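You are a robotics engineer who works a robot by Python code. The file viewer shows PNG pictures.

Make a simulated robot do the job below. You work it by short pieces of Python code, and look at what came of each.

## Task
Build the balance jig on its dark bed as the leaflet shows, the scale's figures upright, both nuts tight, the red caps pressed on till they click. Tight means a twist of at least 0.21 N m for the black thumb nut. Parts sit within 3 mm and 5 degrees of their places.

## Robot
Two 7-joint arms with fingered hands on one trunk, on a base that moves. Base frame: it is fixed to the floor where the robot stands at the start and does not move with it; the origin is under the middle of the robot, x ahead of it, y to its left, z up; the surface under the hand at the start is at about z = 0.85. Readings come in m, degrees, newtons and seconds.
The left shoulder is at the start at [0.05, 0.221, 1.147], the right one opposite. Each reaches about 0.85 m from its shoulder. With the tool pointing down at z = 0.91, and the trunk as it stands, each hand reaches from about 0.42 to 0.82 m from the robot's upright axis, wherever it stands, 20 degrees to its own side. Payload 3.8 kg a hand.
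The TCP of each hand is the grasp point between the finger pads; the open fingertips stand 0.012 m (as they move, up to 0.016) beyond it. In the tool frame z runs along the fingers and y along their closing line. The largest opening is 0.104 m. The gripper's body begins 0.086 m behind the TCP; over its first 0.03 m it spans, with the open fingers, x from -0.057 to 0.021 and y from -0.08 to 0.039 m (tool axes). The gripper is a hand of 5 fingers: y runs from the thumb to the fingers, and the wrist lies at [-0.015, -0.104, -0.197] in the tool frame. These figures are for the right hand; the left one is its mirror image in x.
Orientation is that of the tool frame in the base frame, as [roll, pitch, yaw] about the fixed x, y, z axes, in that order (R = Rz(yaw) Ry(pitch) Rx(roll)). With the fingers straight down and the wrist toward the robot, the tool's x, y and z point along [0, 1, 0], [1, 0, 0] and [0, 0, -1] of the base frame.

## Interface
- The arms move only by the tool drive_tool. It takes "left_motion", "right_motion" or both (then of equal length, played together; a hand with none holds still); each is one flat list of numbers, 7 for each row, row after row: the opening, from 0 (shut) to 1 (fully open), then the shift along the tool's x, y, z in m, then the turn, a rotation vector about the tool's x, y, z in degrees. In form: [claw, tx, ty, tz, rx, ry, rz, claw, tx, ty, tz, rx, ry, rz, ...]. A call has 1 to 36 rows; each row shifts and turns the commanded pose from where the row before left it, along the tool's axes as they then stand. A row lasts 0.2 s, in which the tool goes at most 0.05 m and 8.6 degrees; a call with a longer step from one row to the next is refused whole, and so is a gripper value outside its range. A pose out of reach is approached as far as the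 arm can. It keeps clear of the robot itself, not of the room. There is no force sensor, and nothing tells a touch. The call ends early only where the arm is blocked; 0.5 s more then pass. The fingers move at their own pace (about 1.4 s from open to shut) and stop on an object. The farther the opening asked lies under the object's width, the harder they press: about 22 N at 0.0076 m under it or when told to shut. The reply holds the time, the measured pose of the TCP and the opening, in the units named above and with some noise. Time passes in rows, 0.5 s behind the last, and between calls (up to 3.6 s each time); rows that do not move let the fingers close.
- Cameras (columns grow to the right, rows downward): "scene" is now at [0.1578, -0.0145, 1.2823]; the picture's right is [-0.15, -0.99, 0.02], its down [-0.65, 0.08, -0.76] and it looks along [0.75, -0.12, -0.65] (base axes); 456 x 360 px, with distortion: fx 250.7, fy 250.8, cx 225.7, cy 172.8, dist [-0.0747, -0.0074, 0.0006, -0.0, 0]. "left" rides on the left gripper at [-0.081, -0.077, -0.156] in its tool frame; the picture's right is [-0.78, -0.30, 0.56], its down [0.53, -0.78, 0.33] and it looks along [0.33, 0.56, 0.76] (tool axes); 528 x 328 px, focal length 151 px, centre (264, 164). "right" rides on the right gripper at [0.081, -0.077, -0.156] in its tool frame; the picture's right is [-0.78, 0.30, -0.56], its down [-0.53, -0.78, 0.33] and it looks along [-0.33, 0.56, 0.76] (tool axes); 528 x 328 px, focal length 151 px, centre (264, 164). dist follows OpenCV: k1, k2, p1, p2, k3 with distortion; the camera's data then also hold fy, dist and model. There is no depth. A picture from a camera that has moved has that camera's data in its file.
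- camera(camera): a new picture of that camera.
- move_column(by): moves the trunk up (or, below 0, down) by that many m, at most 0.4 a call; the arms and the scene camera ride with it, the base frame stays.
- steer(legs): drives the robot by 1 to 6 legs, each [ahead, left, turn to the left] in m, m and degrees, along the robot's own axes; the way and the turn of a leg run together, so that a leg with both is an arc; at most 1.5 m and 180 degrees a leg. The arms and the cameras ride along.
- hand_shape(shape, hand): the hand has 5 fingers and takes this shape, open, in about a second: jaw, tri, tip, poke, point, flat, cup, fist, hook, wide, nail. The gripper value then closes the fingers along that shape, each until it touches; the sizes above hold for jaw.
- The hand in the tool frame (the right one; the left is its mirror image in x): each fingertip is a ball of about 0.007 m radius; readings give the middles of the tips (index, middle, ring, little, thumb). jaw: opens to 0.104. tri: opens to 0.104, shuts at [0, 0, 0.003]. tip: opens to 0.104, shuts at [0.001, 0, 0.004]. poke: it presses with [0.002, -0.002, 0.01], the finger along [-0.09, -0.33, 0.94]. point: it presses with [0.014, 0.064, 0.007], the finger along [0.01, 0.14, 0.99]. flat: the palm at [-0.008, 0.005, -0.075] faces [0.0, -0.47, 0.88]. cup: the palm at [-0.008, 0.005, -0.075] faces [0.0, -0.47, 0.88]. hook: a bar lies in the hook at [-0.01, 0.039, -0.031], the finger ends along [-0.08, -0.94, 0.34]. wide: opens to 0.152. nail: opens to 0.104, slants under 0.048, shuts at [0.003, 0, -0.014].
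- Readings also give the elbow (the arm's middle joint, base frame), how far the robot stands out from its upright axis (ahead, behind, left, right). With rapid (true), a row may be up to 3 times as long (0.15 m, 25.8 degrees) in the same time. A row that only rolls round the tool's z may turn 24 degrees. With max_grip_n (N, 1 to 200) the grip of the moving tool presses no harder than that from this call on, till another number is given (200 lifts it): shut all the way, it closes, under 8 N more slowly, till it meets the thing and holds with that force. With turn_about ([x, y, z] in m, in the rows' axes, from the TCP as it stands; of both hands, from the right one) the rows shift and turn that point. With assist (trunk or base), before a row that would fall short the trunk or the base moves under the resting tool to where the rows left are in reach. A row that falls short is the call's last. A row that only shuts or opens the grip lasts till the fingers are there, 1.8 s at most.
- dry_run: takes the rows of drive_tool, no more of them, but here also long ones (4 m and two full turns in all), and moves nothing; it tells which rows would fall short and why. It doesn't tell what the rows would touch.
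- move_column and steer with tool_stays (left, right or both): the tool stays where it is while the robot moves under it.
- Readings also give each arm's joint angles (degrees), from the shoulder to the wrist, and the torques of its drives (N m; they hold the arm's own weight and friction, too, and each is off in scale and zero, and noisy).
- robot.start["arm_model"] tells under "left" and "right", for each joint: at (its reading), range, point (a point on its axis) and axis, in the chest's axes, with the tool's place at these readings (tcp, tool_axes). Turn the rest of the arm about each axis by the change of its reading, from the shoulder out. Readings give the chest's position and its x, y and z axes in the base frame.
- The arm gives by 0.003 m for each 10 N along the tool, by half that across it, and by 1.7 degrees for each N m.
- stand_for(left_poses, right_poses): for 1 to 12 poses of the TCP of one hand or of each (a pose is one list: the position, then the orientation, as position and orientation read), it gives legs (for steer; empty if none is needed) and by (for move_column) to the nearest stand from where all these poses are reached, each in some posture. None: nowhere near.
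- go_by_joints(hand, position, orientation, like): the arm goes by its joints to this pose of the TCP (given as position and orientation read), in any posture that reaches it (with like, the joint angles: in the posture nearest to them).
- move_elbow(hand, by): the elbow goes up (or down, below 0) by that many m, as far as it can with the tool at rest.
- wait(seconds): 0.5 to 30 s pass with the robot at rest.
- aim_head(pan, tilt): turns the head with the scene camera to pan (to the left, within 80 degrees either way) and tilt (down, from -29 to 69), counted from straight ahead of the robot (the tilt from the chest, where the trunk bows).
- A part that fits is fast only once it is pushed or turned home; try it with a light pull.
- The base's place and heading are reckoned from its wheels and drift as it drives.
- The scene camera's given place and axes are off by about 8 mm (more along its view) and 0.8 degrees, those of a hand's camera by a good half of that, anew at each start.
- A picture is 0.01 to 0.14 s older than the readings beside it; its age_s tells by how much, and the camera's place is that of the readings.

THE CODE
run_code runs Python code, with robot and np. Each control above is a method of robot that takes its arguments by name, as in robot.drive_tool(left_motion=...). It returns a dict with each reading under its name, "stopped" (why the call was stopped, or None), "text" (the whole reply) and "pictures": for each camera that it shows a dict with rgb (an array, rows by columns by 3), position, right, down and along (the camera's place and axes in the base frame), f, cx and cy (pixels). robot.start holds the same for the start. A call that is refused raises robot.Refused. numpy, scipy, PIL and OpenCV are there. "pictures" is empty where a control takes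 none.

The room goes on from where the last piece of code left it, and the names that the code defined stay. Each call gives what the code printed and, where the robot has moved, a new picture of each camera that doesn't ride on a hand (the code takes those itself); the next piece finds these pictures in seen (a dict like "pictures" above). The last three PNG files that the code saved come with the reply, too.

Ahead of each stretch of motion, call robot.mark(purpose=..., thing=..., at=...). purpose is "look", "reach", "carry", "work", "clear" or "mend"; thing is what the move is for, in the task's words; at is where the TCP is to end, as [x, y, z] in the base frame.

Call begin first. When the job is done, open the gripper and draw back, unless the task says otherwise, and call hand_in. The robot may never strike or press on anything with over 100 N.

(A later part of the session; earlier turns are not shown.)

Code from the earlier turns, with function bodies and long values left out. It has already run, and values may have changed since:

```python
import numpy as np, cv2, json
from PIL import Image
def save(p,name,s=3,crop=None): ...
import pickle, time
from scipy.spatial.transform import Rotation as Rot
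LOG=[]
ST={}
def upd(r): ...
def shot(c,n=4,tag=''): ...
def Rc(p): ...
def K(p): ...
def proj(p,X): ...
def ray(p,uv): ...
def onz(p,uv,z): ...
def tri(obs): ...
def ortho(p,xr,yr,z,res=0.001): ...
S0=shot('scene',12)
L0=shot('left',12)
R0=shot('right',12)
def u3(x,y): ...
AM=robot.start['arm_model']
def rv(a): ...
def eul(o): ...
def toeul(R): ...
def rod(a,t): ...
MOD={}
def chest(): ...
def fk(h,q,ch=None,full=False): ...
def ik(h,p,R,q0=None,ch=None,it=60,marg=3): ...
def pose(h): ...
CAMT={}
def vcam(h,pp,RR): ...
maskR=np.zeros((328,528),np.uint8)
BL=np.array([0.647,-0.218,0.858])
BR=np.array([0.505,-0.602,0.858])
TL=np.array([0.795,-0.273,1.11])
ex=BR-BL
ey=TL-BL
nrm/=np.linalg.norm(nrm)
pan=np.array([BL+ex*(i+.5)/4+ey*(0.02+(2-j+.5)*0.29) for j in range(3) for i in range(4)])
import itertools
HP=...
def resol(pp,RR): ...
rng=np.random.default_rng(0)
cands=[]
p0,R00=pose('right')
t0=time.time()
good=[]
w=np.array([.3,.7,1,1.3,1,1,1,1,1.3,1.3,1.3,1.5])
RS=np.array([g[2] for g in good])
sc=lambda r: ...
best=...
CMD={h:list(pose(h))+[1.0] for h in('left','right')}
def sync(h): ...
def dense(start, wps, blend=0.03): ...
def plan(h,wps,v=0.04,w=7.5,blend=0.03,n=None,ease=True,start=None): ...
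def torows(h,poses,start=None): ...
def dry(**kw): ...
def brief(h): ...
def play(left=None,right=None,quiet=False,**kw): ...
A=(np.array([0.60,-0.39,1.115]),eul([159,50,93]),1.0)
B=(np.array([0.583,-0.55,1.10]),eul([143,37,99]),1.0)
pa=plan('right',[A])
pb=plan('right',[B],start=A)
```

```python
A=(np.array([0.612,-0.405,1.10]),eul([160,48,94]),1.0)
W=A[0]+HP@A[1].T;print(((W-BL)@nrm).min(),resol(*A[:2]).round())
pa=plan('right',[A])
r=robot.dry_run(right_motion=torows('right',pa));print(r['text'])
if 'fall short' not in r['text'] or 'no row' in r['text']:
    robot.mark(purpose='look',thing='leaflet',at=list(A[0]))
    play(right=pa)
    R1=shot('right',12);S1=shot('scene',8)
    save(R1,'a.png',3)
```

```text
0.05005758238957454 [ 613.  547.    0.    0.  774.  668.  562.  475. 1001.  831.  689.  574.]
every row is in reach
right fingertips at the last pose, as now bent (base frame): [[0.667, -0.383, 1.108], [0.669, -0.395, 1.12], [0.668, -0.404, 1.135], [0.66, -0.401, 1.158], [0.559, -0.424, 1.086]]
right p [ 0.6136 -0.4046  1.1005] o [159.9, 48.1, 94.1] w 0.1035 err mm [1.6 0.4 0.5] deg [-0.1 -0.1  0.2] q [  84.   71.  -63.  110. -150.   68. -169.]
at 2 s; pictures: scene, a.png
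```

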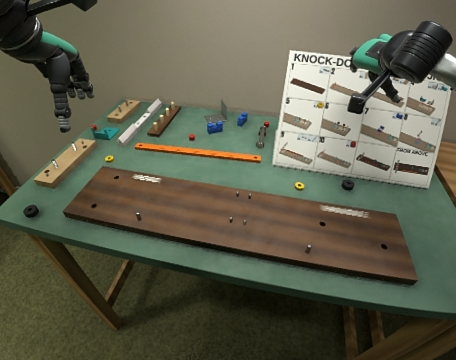

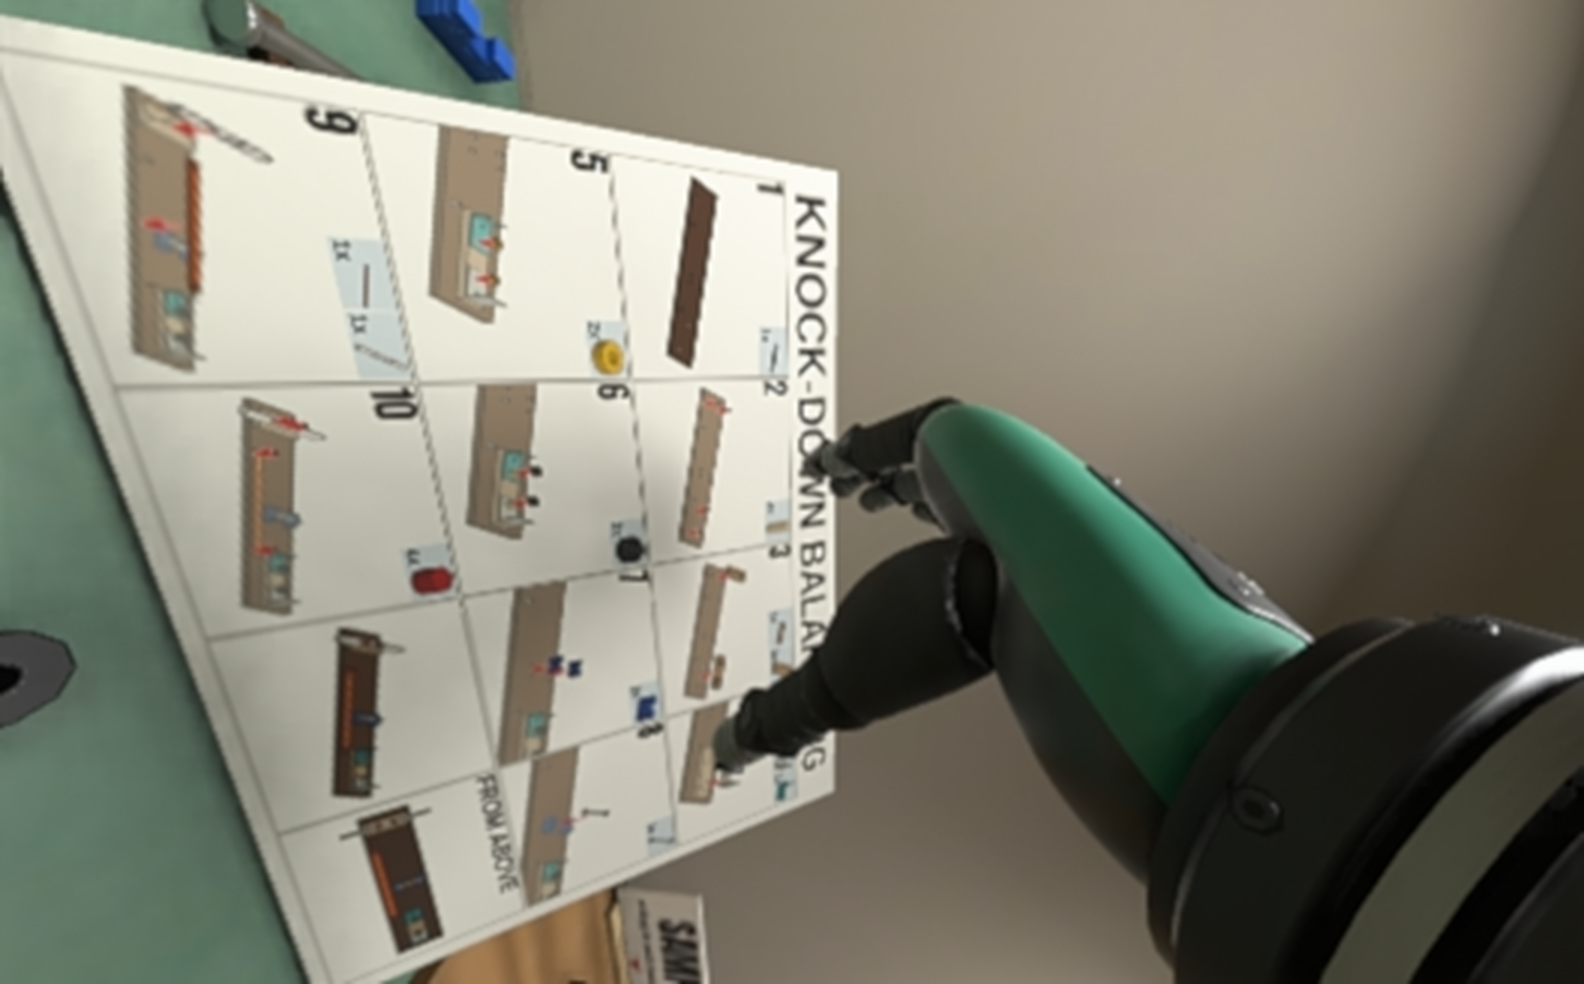

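```python
def shotf(c,n=24):
    return np.mean([robot.camera(camera=c)['pictures'][c]['rgb'].astype(np.float32) for i in range(n)],0)
def deconv(im,sig=0.8,it=12):
    im=im.astype(np.float32)+1;e=im.copy()
    for i in range(it):
        e*=cv2.GaussianBlur(im/cv2.GaussianBlur(e,(0,0),sig),(0,0),sig)
    return e-1
F=shotf('right',30)
Fd=np.clip(deconv(F,0.85,15),0,255)
src=np.array([u3(836,171),u3(834,792),u3(278,833),u3(118,387),u3(363,113),u3(415,382),u3(460,595),u3(612,157)],np.float32)
# panel grid: x in panels, y in rows
dst=np.array([(-.06,-.36),(4.06,-.36),(3,3),(1,3),(0,2),(1,2),(2,2),(0,1)],np.float32)
H,_=cv2.findHomography(dst[2:],src[2:]) 
H,_=cv2.findHomography(dst,src)
def leaf(im,H,x0,x1,y0,y1,s=400):
    X,Y=np.meshgrid(np.arange(x0,x1,1/s),np.arange(y0,y1,1/(s*0.87)))
    uv=cv2.perspectiveTransform(np.stack([X,Y],2).astype(np.float32),H)
    return np.clip(cv2.remap(im.astype(np.float32),uv[...,0],uv[...,1],cv2.INTER_LANCZOS4),0,255).astype(np.uint8)
Image.fromarray(leaf(Fd,H,-.1,4.1,-.4,3.1,360)).save('a.png')
Image.fromarray(leaf(Fd,H,-.05,2.05,1,3.05,700)).save('b.png')
Image.fromarray(leaf(Fd,H,2,4.05,1,3.05,700)).save('c.png')
```

```text
at 2 s; pictures: a.png, b.png, c.png
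```

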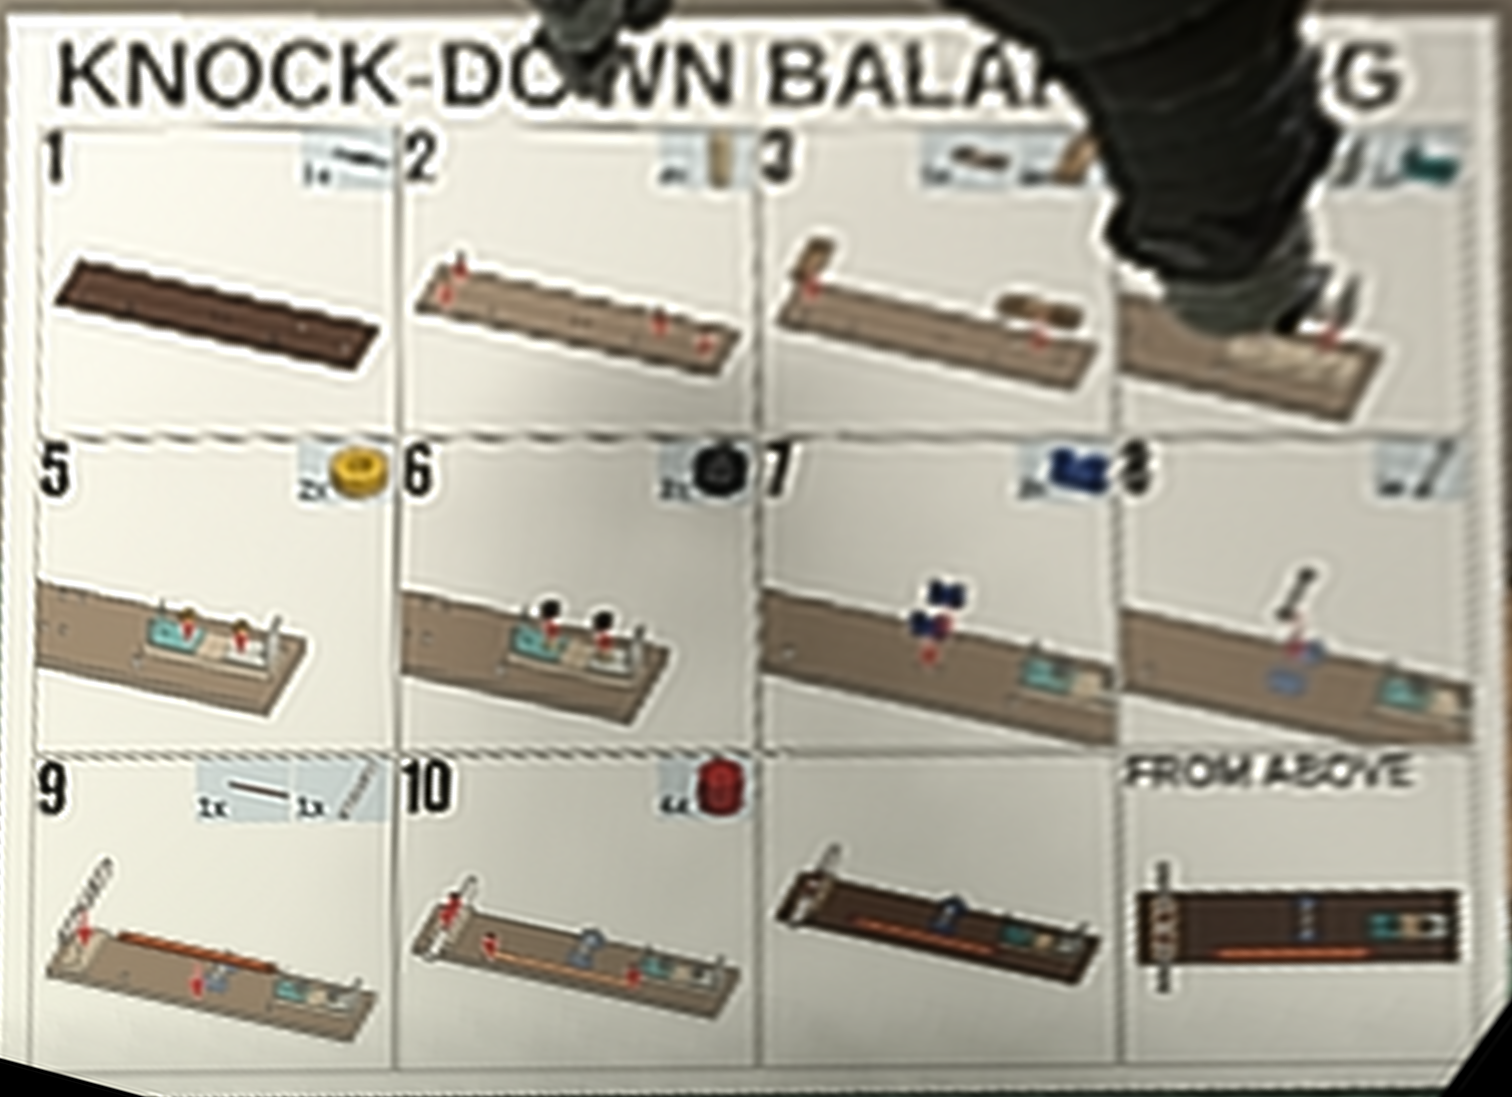

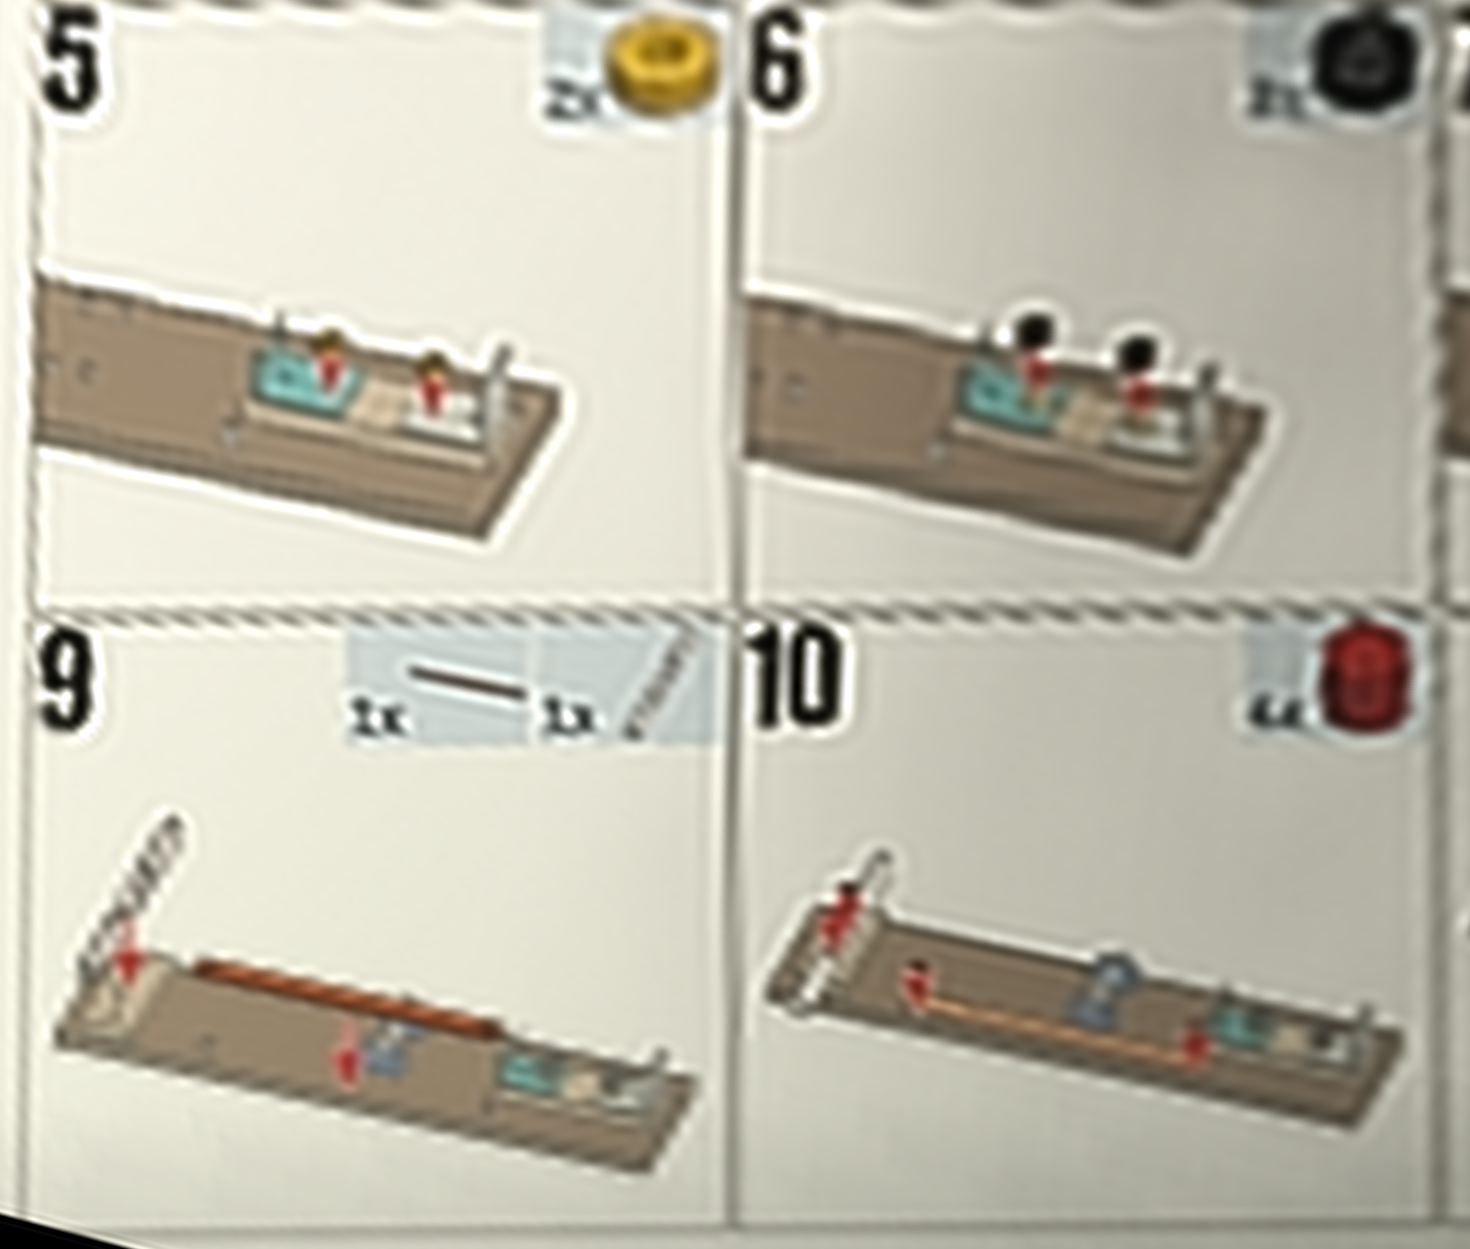

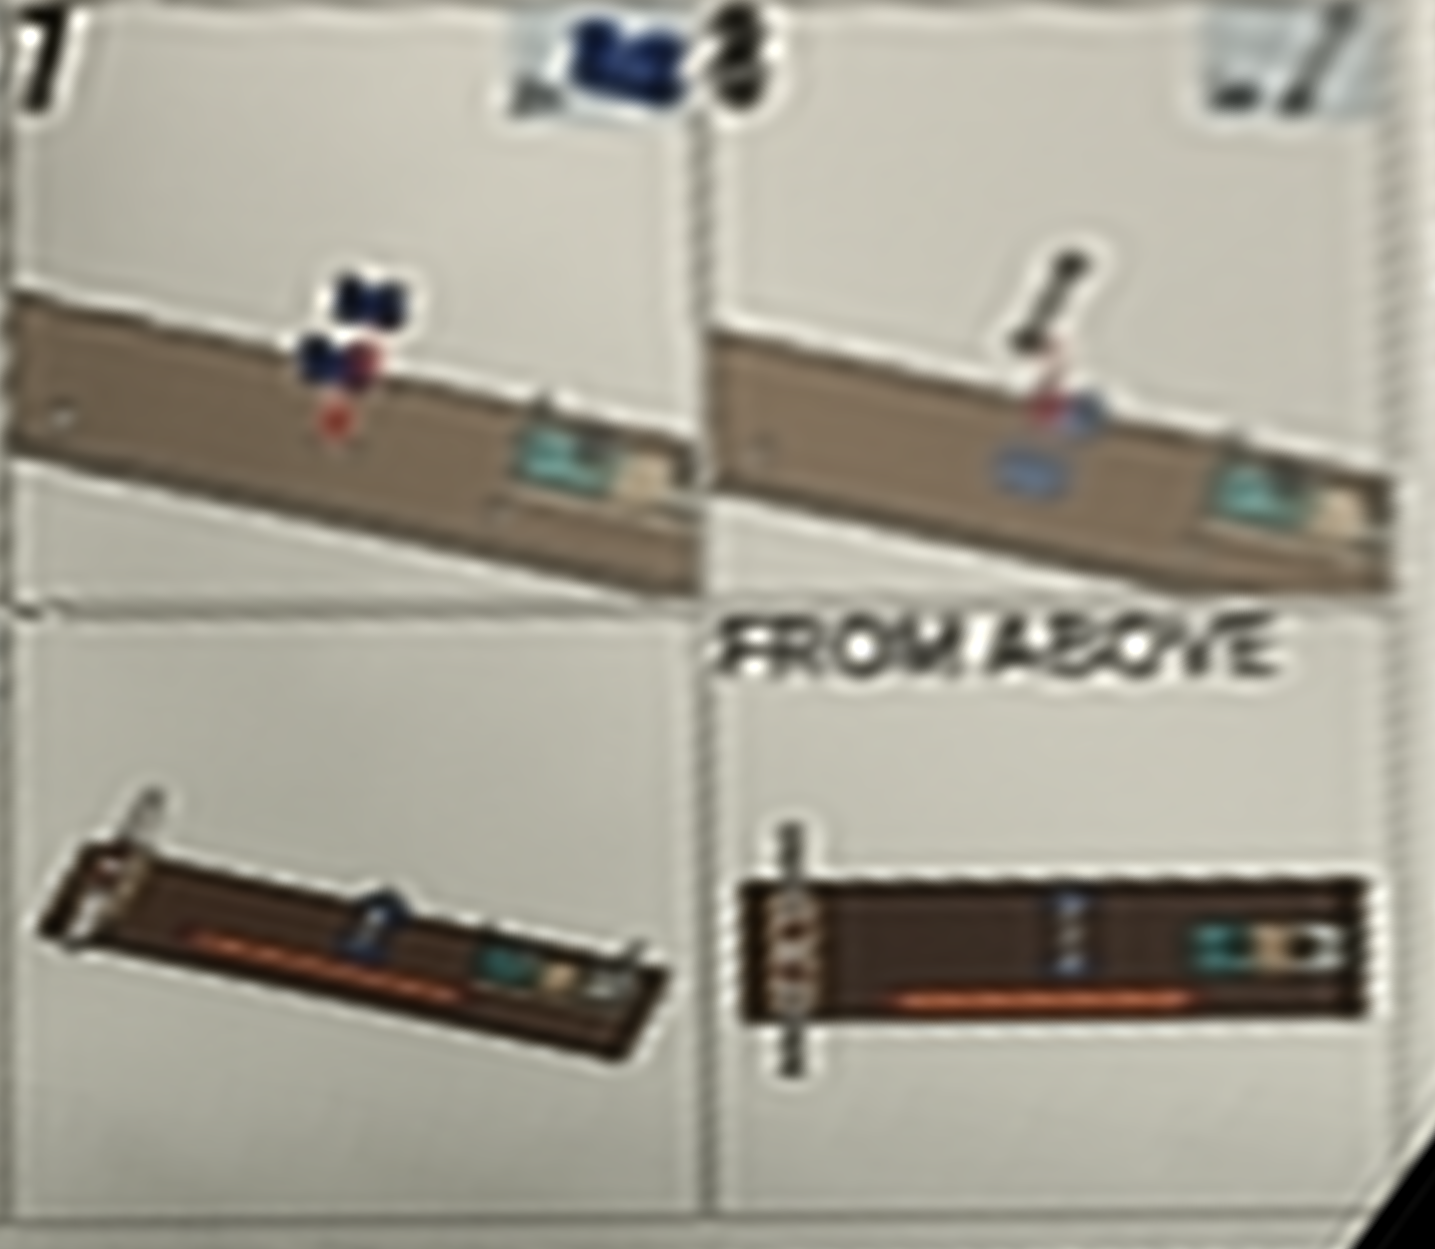

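```python
def Rz(d): return rv(np.array([0,0,np.radians(d)]))
def Ry(d): return rv(np.array([0,np.radians(d),0]))
def Rx(d): return rv(np.array([np.radians(d),0,0]))
DOWN=eul([180,0,90])
qL0=np.array(AM['left']['at']);qR0=np.array(AM['right']['at'])
ch0=chest()
def reachmap(h,yaw,q0,z=0.89,tilt=0,ch=None):
    print(h,'yaw',yaw,'tilt',tilt)
    ys=np.arange(0.6,-0.61,-0.1)
    for x in np.arange(0.85,0.19,-0.05):
        s=''
        for y in ys:
            q,e=ik(h,np.array([x,y,z]),Rz(yaw)@DOWN@Ry(tilt),q0,ch,it=40)
            s+=' # ' if e<1e-3 else ' . '
        print('%.2f'%x,s)
for yaw in(0,-45,-90): reachmap('left',yaw,qL0)
reachmap('right',0,qR0);reachmap('right',60,qR0)
```

```text
left yaw 0 tilt 0
0.85  .  .  .  .  .  .  .  .  .  .  .  .  . 
0.80  .  .  .  .  .  .  .  .  .  .  .  .  . 
0.75  .  .  .  #  #  #  .  .  .  .  .  .  . 
0.70  .  #  #  #  #  #  #  .  .  .  .  .  . 
0.65  .  #  #  #  #  #  #  #  .  .  .  .  . 
0.60  #  #  #  #  #  #  #  #  .  .  .  .  . 
0.55  #  #  #  #  #  #  #  #  #  .  .  .  . 
0.50  #  #  #  #  #  #  #  #  #  .  .  .  . 
0.45  #  #  #  #  #  #  #  #  #  .  .  .  . 
0.40  #  #  #  #  .  #  #  #  #  .  .  .  . 
0.35  #  #  #  .  .  .  #  #  #  .  .  .  . 
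0.30  #  #  .  .  .  .  .  #  #  .  .  .  . 
0.25  #  #  .  .  .  .  .  #  #  .  .  .  . 
0.20  #  .  .  .  .  .  .  #  .  .  .  .  . 
left yaw -45 tilt 0
0.85  .  .  .  .  .  .  .  .  .  .  .  .  . 
0.80  .  .  .  .  .  .  .  .  .  .  .  .  . 
0.75  .  .  .  .  .  .  .  .  .  .  .  .  . 
0.70  .  .  .  #  #  #  #  .  .  .  .  .  . 
0.65  .  .  #  #  #  #  #  #  .  .  .  .  . 
0.60  .  #  #  #  #  #  #  #  #  .  .  .  . 
0.55  .  #  #  #  #  #  #  #  #  .  .  .  . 
0.50  #  #  #  #  #  #  #  #  #  .  .  .  . 
0.45  #  #  #  #  #  #  #  #  #  #  .  .  . 
0.40  #  #  #  #  #  #  #  #  #  #  .  .  . 
0.35  #  #  #  #  .  .  #  #  #  #  .  .  . 
0.30  #  #  #  .  .  .  .  #  #  #  .  .  . 
0.25  #  #  #  .  .  .  .  #  #  #  .  .  . 
0.20  #  #  #  .  .  .  .  .  #  .  .  .  . 
left yaw -90 tilt 0
0.85  .  .  .  .  .  .  .  .  .  .  .  .  . 
0.80  .  .  .  .  .  .  .  .  .  .  .  .  . 
0.75  .  .  .  .  .  .  .  .  .  .  .  .  . 
0.70  .  .  .  .  .  .  .  .  .  .  .  .  . 
0.65  .  .  .  .  .  #  .  .  .  .  .  .  . 
0.60  .  .  .  #  #  #  #  #  .  .  .  .  . 
0.55  .  .  #  #  #  #  #  #  #  .  .  .  . 
0.50  .  #  #  #  #  #  #  #  #  .  .  .  . 
0.45  .  #  #  #  #  #  #  #  #  #  .  .  . 
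0.40  #  #  #  #  #  #  #  #  #  #  .  .  . 
0.35  #  #  #  #  #  #  #  #  #  #  .  .  . 
0.30  #  #  #  #  #  #  #  #  #  #  .  .  . 
0.25  #  #  #  #  .  .  .  #  #  #  .  .  . 
0.20  #  #  #  .  .  .  .  #  #  #  .  .  . 
right yaw 0 tilt 0
0.85  .  .  .  .  .  .  .  .  .  .  .  .  . 
0.80  .  .  .  .  .  .  .  .  .  .  .  .  . 
0.75  .  .  .  .  .  .  .  #  #  #  .  .  . 
0.70  .  .  .  .  .  .  #  #  #  #  .  .  . 
0.65  .  .  .  .  .  #  #  #  #  #  #  .  . 
0.60  .  .  .  .  .  #  #  #  #  #  #  .  . 
0.55  .  .  .  .  #  #  #  #  #  #  #  .  . 
0.50  .  .  .  .  #  #  #  #  #  #  #  .  . 
0.45  .  .  .  .  #  #  #  #  #  #  #  .  . 
0.40  .  .  .  .  #  #  #  #  .  #  #  .  . 
0.35  .  .  .  .  #  #  #  .  .  .  #  .  . 
0.30  .  .  .  .  #  #  .  .  .  .  .  .  . 
0.25  .  .  .  .  #  #  .  .  .  .  .  #  # 
0.20  .  .  .  .  .  #  .  .  .  .  .  .  # 
right yaw 60 tilt 0
0.85  .  .  .  .  .  .  .  .  .  .  .  .  . 
0.80  .  .  .  .  .  .  .  .  .  .  .  .  . 
0.75  .  .  .  .  .  .  .  .  .  .  .  .  . 
0.70  .  .  .  .  .  .  .  .  .  .  .  .  . 
0.65  .  .  .  .  .  .  .  .  .  .  .  .  . 
0.60  .  .  .  .  .  .  .  .  .  .  .  .  . 
0.55  .  .  .  .  .  .  .  .  .  .  .  .  . 
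0.50  .  .  .  .  #  #  .  .  .  .  .  #  . 
0.45  .  .  .  #  #  #  #  .  .  .  #  #  # 
0.40  .  .  .  #  #  #  #  #  .  #  #  #  # 
0.35  .  .  .  #  #  #  #  #  .  #  #  #  # 
0.30  .  .  .  #  #  #  .  .  .  #  #  #  # 
0.25  .  .  .  #  #  #  .  .  .  .  #  #  # 
0.20  .  .  .  #  #  .  .  .  .  .  .  .  #
at 2 s; pictures: none, as the robot has not moved
```

```python
THd=-20.5
def T2B(p): return Rz(THd)@np.array(p,float)
def B2T(p): return np.array(p,float)@Rz(THd)
print('foot L',B2T(onz(S0,[u3(355,988),u3(363,960)],0)))
print('base outline R0',B2T(onz(R0,[u3(200,735),u3(330,760),u3(420,810),u3(445,860),u3(60,755),u3(0,780),u3(410,970)],0.2)))
print('edge',B2T(onz(L0,[u3(700,765),u3(1100,800),u3(1570,845),u3(727,312),u3(1250,5)],0.86)))
print('edge R',B2T(onz(R0,[u3(10,385),u3(620,975),u3(890,975),u3(975,735)],0.86)))
print('bed',B2T(onz(L0,[u3(841,535),u3(852,720),u3(1570,737),u3(1570,381)],0.875)),B2T(onz(R0,[u3(282,161),u3(822,769),u3(722,955)],0.875)))
def P7(t,yaw=0): return list(T2B(t))+list(toeul(Rz(THd+yaw)@DOWN))
for kw in [dict(left_poses=[P7([.918,.40,.9])]),dict(left_poses=[P7([.918,.40,.9]),P7([.517,.40,.9])]),dict(left_poses=[P7([.77,.40,.9]),P7([.42,.40,.9])]),dict(right_poses=[P7([.8,.40,.9],25),P7([.46,-.22,.9])])]:
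    print(robot.stand_for(**kw)['text'])
ps=plan('left',[(np.array([0.86,0.25,0.9]),)])
r=dry(left=ps)
save(S0,'a.png',4,(0,200,456,360))
```

```text
foot L [[0.4074 0.5801 0.    ]
 [0.449  0.5877 0.    ]]
base outline R0 [[ 0.1486  0.2136  0.2   ]
 [ 0.218   0.0709  0.2   ]
 [ 0.2465 -0.0857  0.2   ]
 [ 0.2249 -0.1759  0.2   ]
 [ 0.0582  0.2889  0.2   ]
 [ 0.016   0.2991  0.2   ]
 [ 0.1169 -0.2576  0.2   ]]
edge [[0.3409 0.6398 0.86  ]
 [0.3447 0.2909 0.86  ]
 [0.3452 0.1158 0.86  ]
 [0.9596 0.6465 0.86  ]
 [0.969  0.0278 0.86  ]]
edge R [[ 0.3453  0.3337  0.86  ]
 [ 0.345  -0.2085  0.86  ]
 [ 0.4742 -0.4527  0.86  ]
 [ 0.7471 -0.4592  0.86  ]]
bed [[0.5488 0.4572 0.875 ]
 [0.387  0.4558 0.875 ]
 [0.3884 0.1047 0.875 ]
 [0.5508 0.038  0.875 ]] [[ 0.5487  0.4554  0.875 ]
 [ 0.5525 -0.2643  0.875 ]
 [ 0.3942 -0.2657  0.875 ]]
legs: [[0.3, 0.15, 0.0], [0.0, 0.0, -30.0]]
by: 0.0
legs: [[0.15, 0.0, 0.0], [0.0, 0.0, -60.0]]
by: -0.1
legs: [[0.15, -0.15, 0.0], [0.0, 0.0, -15.0]]
by: -0.1
legs: [[0.225, 0.15, 0.0]]
by: -0.1
left hand would fall short: row 8, 9, 10, 11 (row 8: the arm is stretched; short by 0.016 m and 0.0 degrees; no clear posture reaches the last pose from here; it does with the base 0.1 m ahead and 0.0 to the left and the trunk moved by -0.15; with assist the robot looks for a place from which the rows are in reach)
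left fingertips at the last pose, as now bent (base frame): [[0.918, 0.245, 0.898], [0.919, 0.262, 0.897], [0.92, 0.279, 0.901], [0.917, 0.294, 0.92], [0.801, 0.251, 0.899]]
at 2 s; pictures: scene, a.png
```

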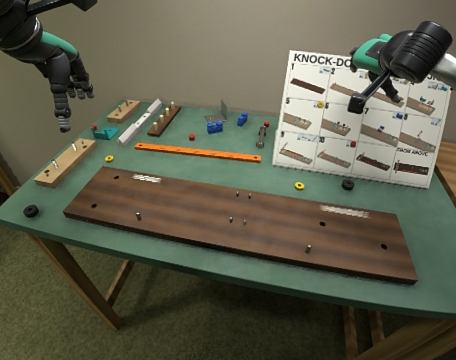

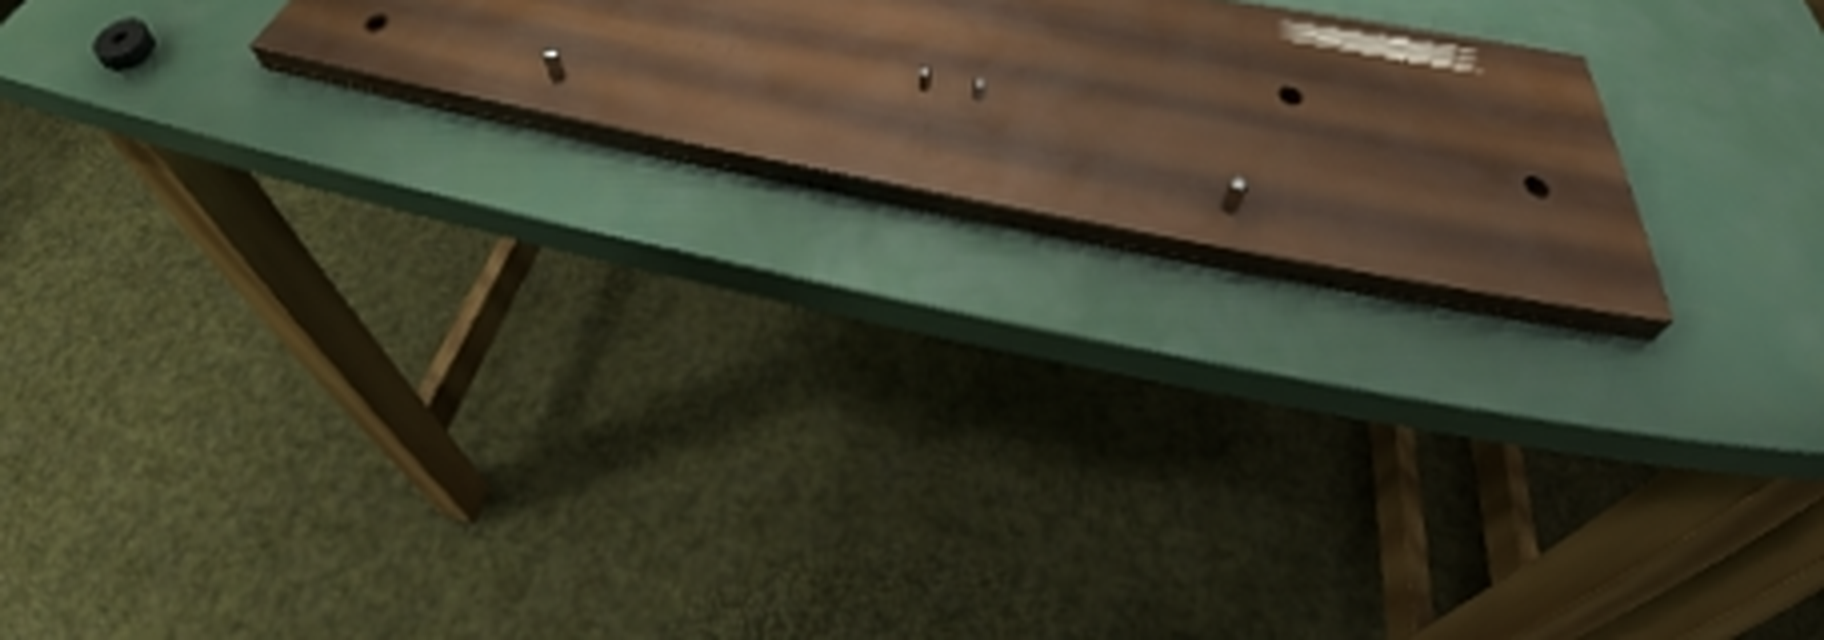

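```python
tgt=np.array([0.50,-0.15,1.07])
ps=plan('right',[(np.array([0.54,-0.30,1.10]),Rz(10)@eul([172,18,92]),0.7),(tgt,Rz(25)@DOWN,0.32)],blend=0.08)
r=robot.dry_run(right_motion=torows('right',ps));print(r['text'])
assert 'every row' in r['text']
robot.mark(purpose='reach',thing='dowel',at=list(tgt))
pl=plan('left',[(np.array([0.55,0.18,1.07]),DOWN,0.32)],n=len(ps))
play(right=ps,left=pl)
R2=shot('right',10);L2=shot('left',10);S2=shot('scene',8)
robot.mark(purpose='look',thing='gap between trunk and table',at=list(tgt))
r=upd(robot.aim_head(pan=0,tilt=69))
S3=shot('scene',6)
save(S3,'a.png',2);save(R2,'b.png',3);save(L2,'c.png',3)
print(r['text'])
```

```text
every row is in reach
right fingertips at the last pose, as now bent (base frame): [[0.551, -0.119, 1.068], [0.559, -0.134, 1.067], [0.566, -0.149, 1.071], [0.571, -0.163, 1.09], [0.447, -0.173, 1.069]]
left p [0.5492 0.1815 1.0716] o [179.9, 0.1, 89.9] w 0.0318 err mm [-0.8  1.5  1.6] deg [-0.1 -0.1 -0.1] q [  74.   40.  -38.  108.   49. -104.   42.]
right p [ 0.4997 -0.1486  1.0721] o [180.0, 0.0, 114.9] w 0.0346 err mm [-0.3  1.4  2.1] deg [ 0.   0.  -0.1] q [  88.   55.  -56.  116. -105.   84. -149.]
time: 6.2
left_position: [0.5495, 0.1816, 1.0712]
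left_orientation: [179.9, 0.1, 89.9]
left_width: 0.0313
left_shape: jaw
left_fingertips: [[-0.0063, 0.0241, 0.004], [0.0116, 0.024, 0.0037], [0.0272, 0.0233, 0.0002], [0.0425, 0.026, -0.0114], [0.0, -0.0233, 0.004]]
left_joint angles: [73.5, 39.6, -37.9, 107.7, 49.0, -103.6, 41.6]
left_joint torques: [16.05, 1.81, 6.18, 1.78, -0.42, 0.71, -0.32]
left_elbow: [0.275, 0.3936, 1.0695]
right_position: [0.4998, -0.1488, 1.0723]
right_orientation: [179.9, 0.0, 114.9]
right_width: 0.0339
right_shape: jaw
right_fingertips: [[0.0067, 0.0243, 0.0039], [-0.0109, 0.0238, 0.0021], [-0.0266, 0.0236, 0.0002], [-0.0434, 0.0266, -0.0124], [0.0004, -0.0243, 0.0027]]
right_joint angles: [87.5, 55.5, -56.2, 115.7, -104.7, 83.6, -148.7]
right_joint torques: [15.33, 1.01, 5.59, -0.11, -0.12, -0.59, 0.0]
right_elbow: [0.2348, -0.4475, 1.1294]
trunk travel left (down, up): [-0.225, 0.231]
robot x, y, heading: [-0.0014, -0.0009, -0.1]
stands out: [0.611, 0.323, 0.473, 0.524]
chest position: [0.0119, 0.0006, 1.1498]
chest axes: [[0.9897, 0.0, -0.1428], [0.0, 1.0, 0.0], [0.1428, 0.0, 0.9897]]
head pan, tilt: [-0.1, 68.7]
at 6 s; pictures: scene, a.png, b.png, c.png
```

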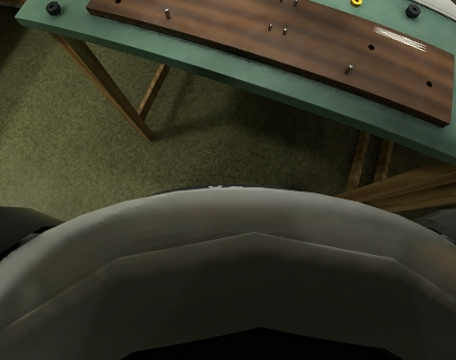

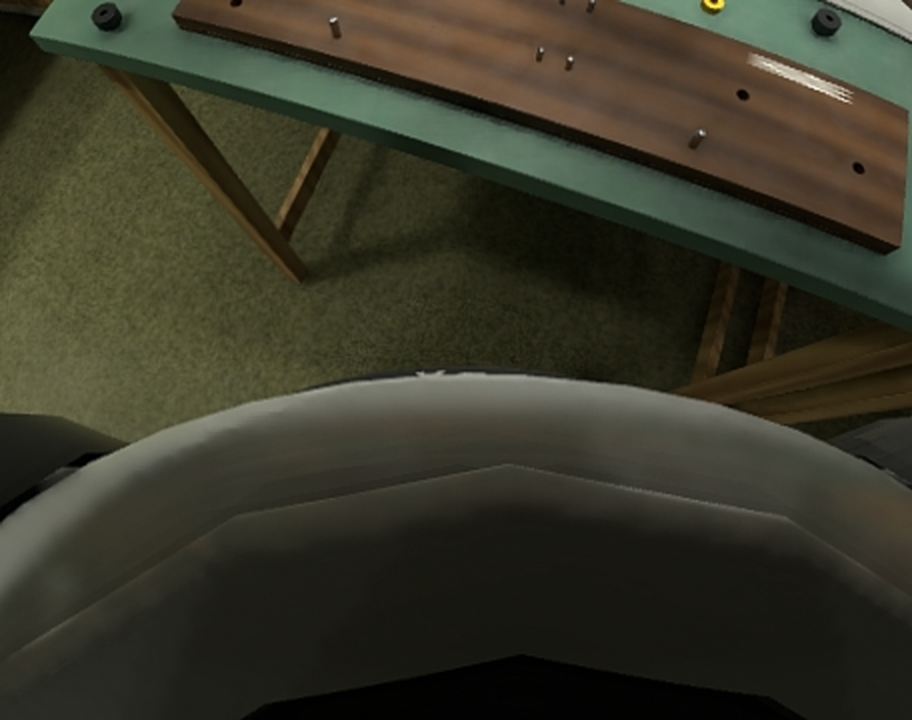

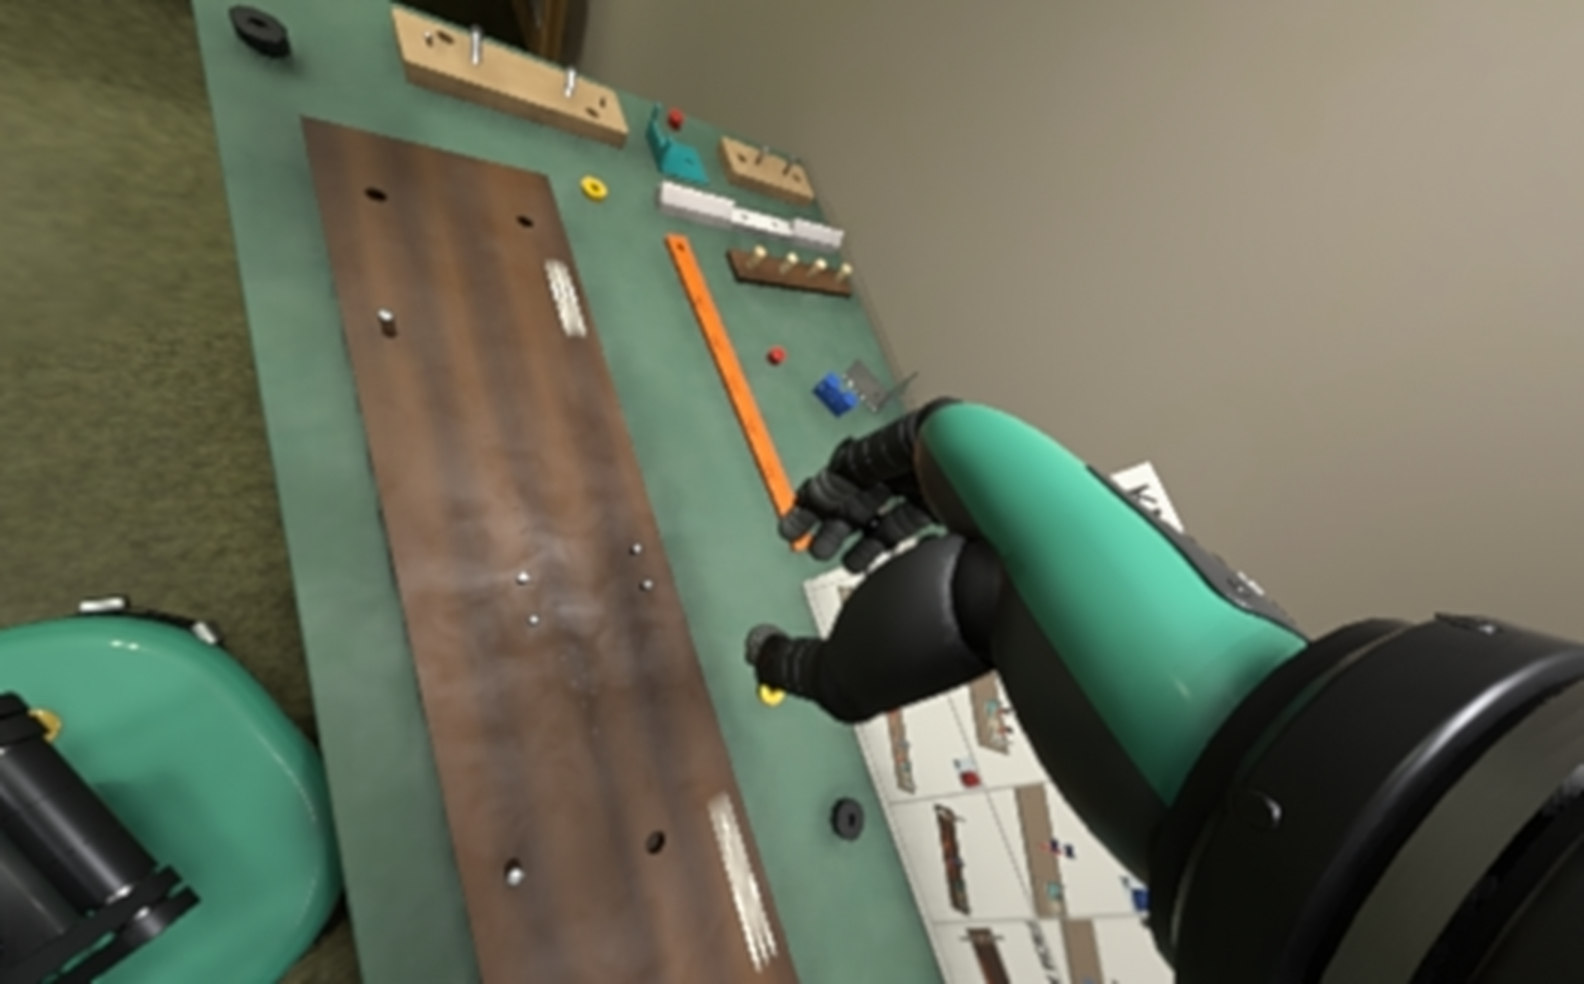

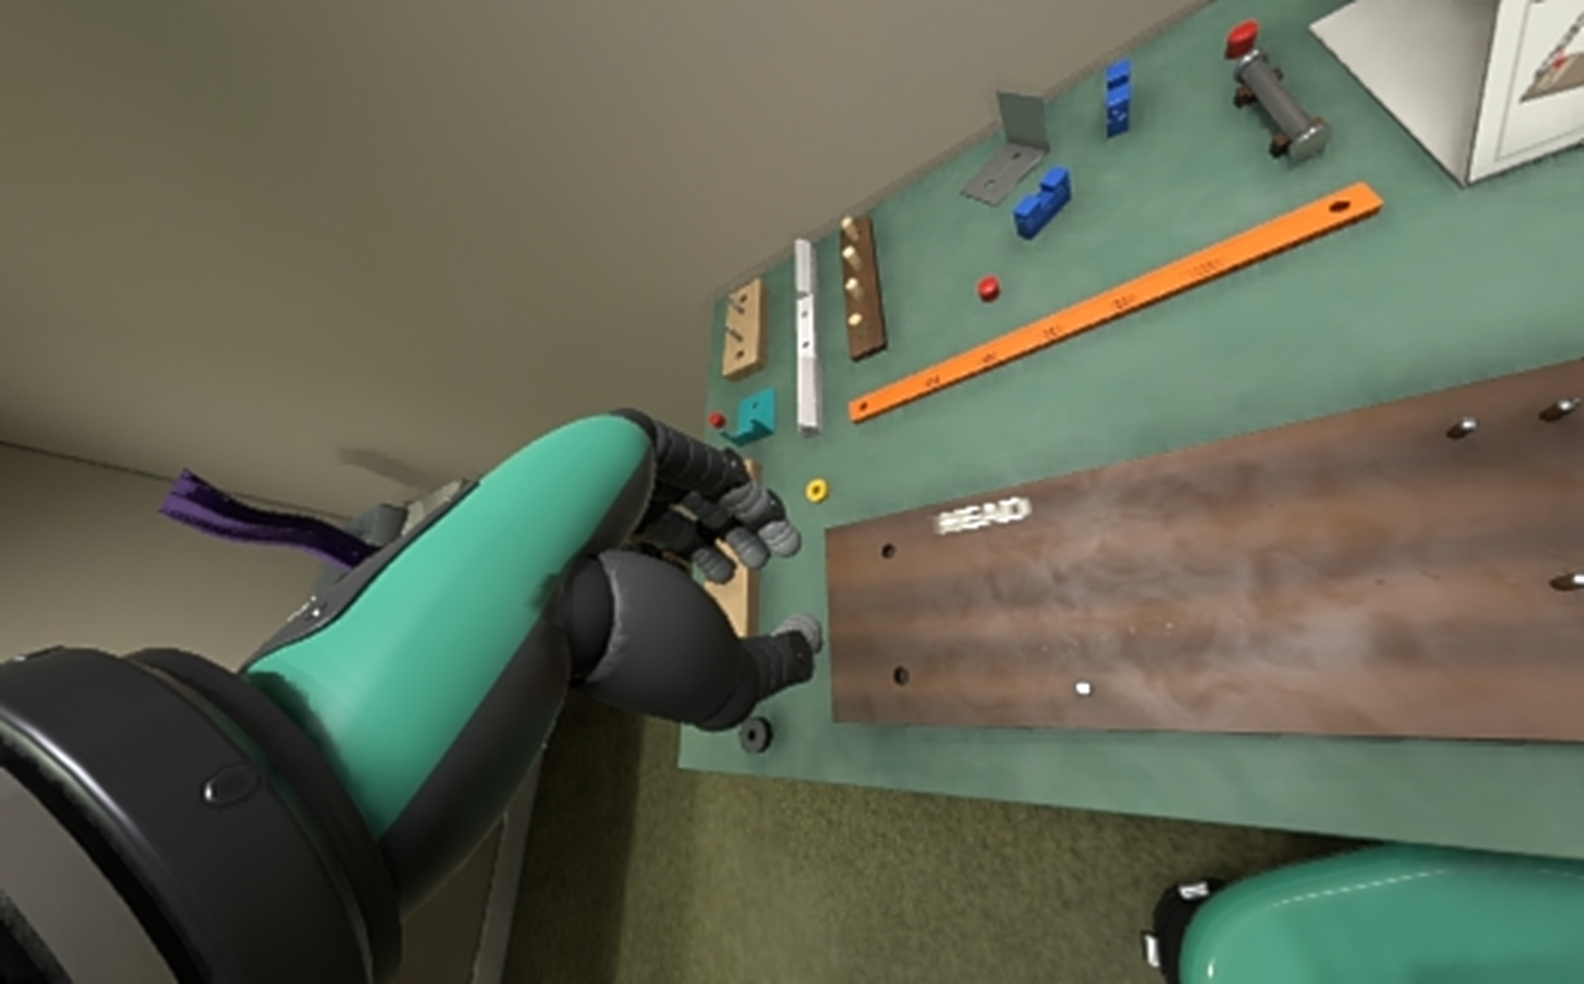

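```python
print('knee',tri([(R0,u3(333,903)),(R2,u3(200,897))]))
print('S3 limit',onz(S3,[(228,186)],0.86),S3['position'])
for p in LOG:
    if p['cam']!='scene':
        h=p['cam'];pp=np.array(p['st'][h+'_position']);RR=eul(p['st'][h+'_orientation'])
        f=fk(h,p['st'][h+'_joint angles'],(np.array(p['st']['chest position']),np.array(p['st']['chest axes']).T))
        print(h,RR.T@(p['position']-pp),np.degrees(Rot.from_matrix(CAMT[h][1].T@RR.T@Rc(p)).as_rotvec()),'fk',(f[0]-pp)*1e3)
for i in range(2):
    p=robot.camera(camera='left')['pictures']['left'];print(p['position'],p['along'],L2['position'],L2['along'])
print('wall',B2T(onz(L0,[u3(662,548),u3(712,538)],0.0)))
save(L0,'a.png',8,(190,130,300,230))
```

```text
knee (array([ 0.0987, -0.1301,  0.2916]), [array([-0.7, -0.1]), array([0.5, 0.5])])
S3 limit [[ 0.1811 -0.0036  0.86  ]] [0.1145 0.     1.2353]
left [-0.0804 -0.0767 -0.1553] [-0.  0.  0.] fk [-0.9851 -0.1285  0.973 ]
right [ 0.0814 -0.0774 -0.1546] [0. 0. 0.] fk [-0.342   1.0649  0.283 ]
right [ 0.0807 -0.0797 -0.1541] [ 0.2811 -0.0253  0.1191] fk [-1.9285 -0.2669  0.8814]
right [ 0.0796 -0.0781 -0.1541] [-0.0153 -0.058   0.0754] fk [ 0.8058 -0.3171 -2.3161]
left [-0.0822 -0.077  -0.155 ] [ 0.0704  0.0541 -0.121 ] fk [ 1.2794 -0.4135 -0.5423]
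[0.4721 0.0997 1.2262] [ 0.556   0.3333 -0.7614] [0.4718 0.0997 1.2266] [ 0.5563  0.3331 -0.7613]
[0.4721 0.0997 1.2262] [ 0.556   0.3333 -0.7614] [0.4718 0.0997 1.2266] [ 0.5563  0.3331 -0.7613]
wall [[0.9825 1.7802 0.    ]
 [0.9729 1.4868 0.    ]]
at 6 s; pictures: a.png
```

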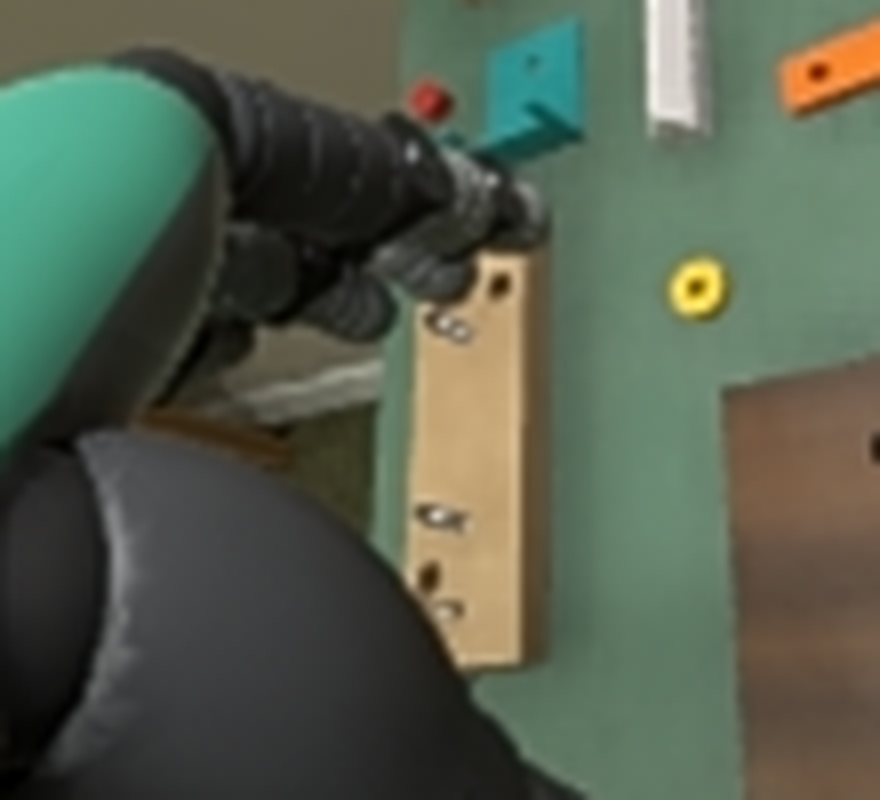

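```python
def basepose():
    x,y,hd=ST['robot x, y, heading'];return np.array([x,y,0.]),hd
STAND=[0]
for p in LOG: p['stand']=0
_shot=shot
def shot(c,n=8,tag=''):
    p=_shot(c,n,tag);p['stand']=STAND[0];return p
def leg_to(tb,hd):
    b,h0=basepose();d=Rz(-h0)@(np.array([tb[0],tb[1],0])-b);ph=np.radians(hd-h0)
    if abs(ph)<np.radians(0.7): return [float(d[0]),float(d[1]),0.]
    V=np.array([[np.sin(ph),-(1-np.cos(ph))],[1-np.cos(ph),np.sin(ph)]])/ph
    a=np.linalg.solve(V,d[:2]);return [float(a[0]),float(a[1]),float(hd-h0)]
def steer(legs,**kw):
    b0,h0=basepose();t0=ST['time']
    r=upd(robot.steer(legs=legs,**kw));STAND[0]+=1
    b1,h1=basepose()
    for h in CMD:
        if kw.get('tool_stays') in(h,'both'): continue
        CMD[h][0]=b1+Rz(h1-h0)@(CMD[h][0]-b0);CMD[h][1]=Rz(h1-h0)@CMD[h][1]
    print('base T',B2T(b1),'hd',h1,'stopped',r['stopped'],'dt',round(ST['time']-t0,1))
    return r
robot.mark(purpose='reach',thing='dowel',at=list(T2B([0.71,0.43,1.07])))
upd(robot.aim_head(pan=8,tilt=33))
r=steer([leg_to(T2B([0.16,0.25,0]),-20.5)])
brief('left');brief('right')
S4=shot('scene');L4=shot('left');R4=shot('right')
save(S4,'a.png',3);save(L4,'b.png',3);save(R4,'c.png',3)
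```

```text
base T [0.1595 0.251  0.    ] hd -19.1 stopped None dt 2.8
left p [0.8171 0.1668 1.071 ] o [-179.9, 0.0, 70.6] w 0.0313 err mm [-0.5 -4.   1. ] deg [ 0.   0.1 -0.4] q [  74.   40.  -38.  108.   49. -104.   42.]
right p [ 0.661  -0.1257  1.0708] o [180.0, 0.2, 95.5] w 0.0339 err mm [-1.8 -0.8  0.8] deg [-0.2 -0.  -0.5] q [  88.   56.  -56.  116. -105.   84. -149.]
at 10 s; pictures: scene, a.png, b.png, c.png
```

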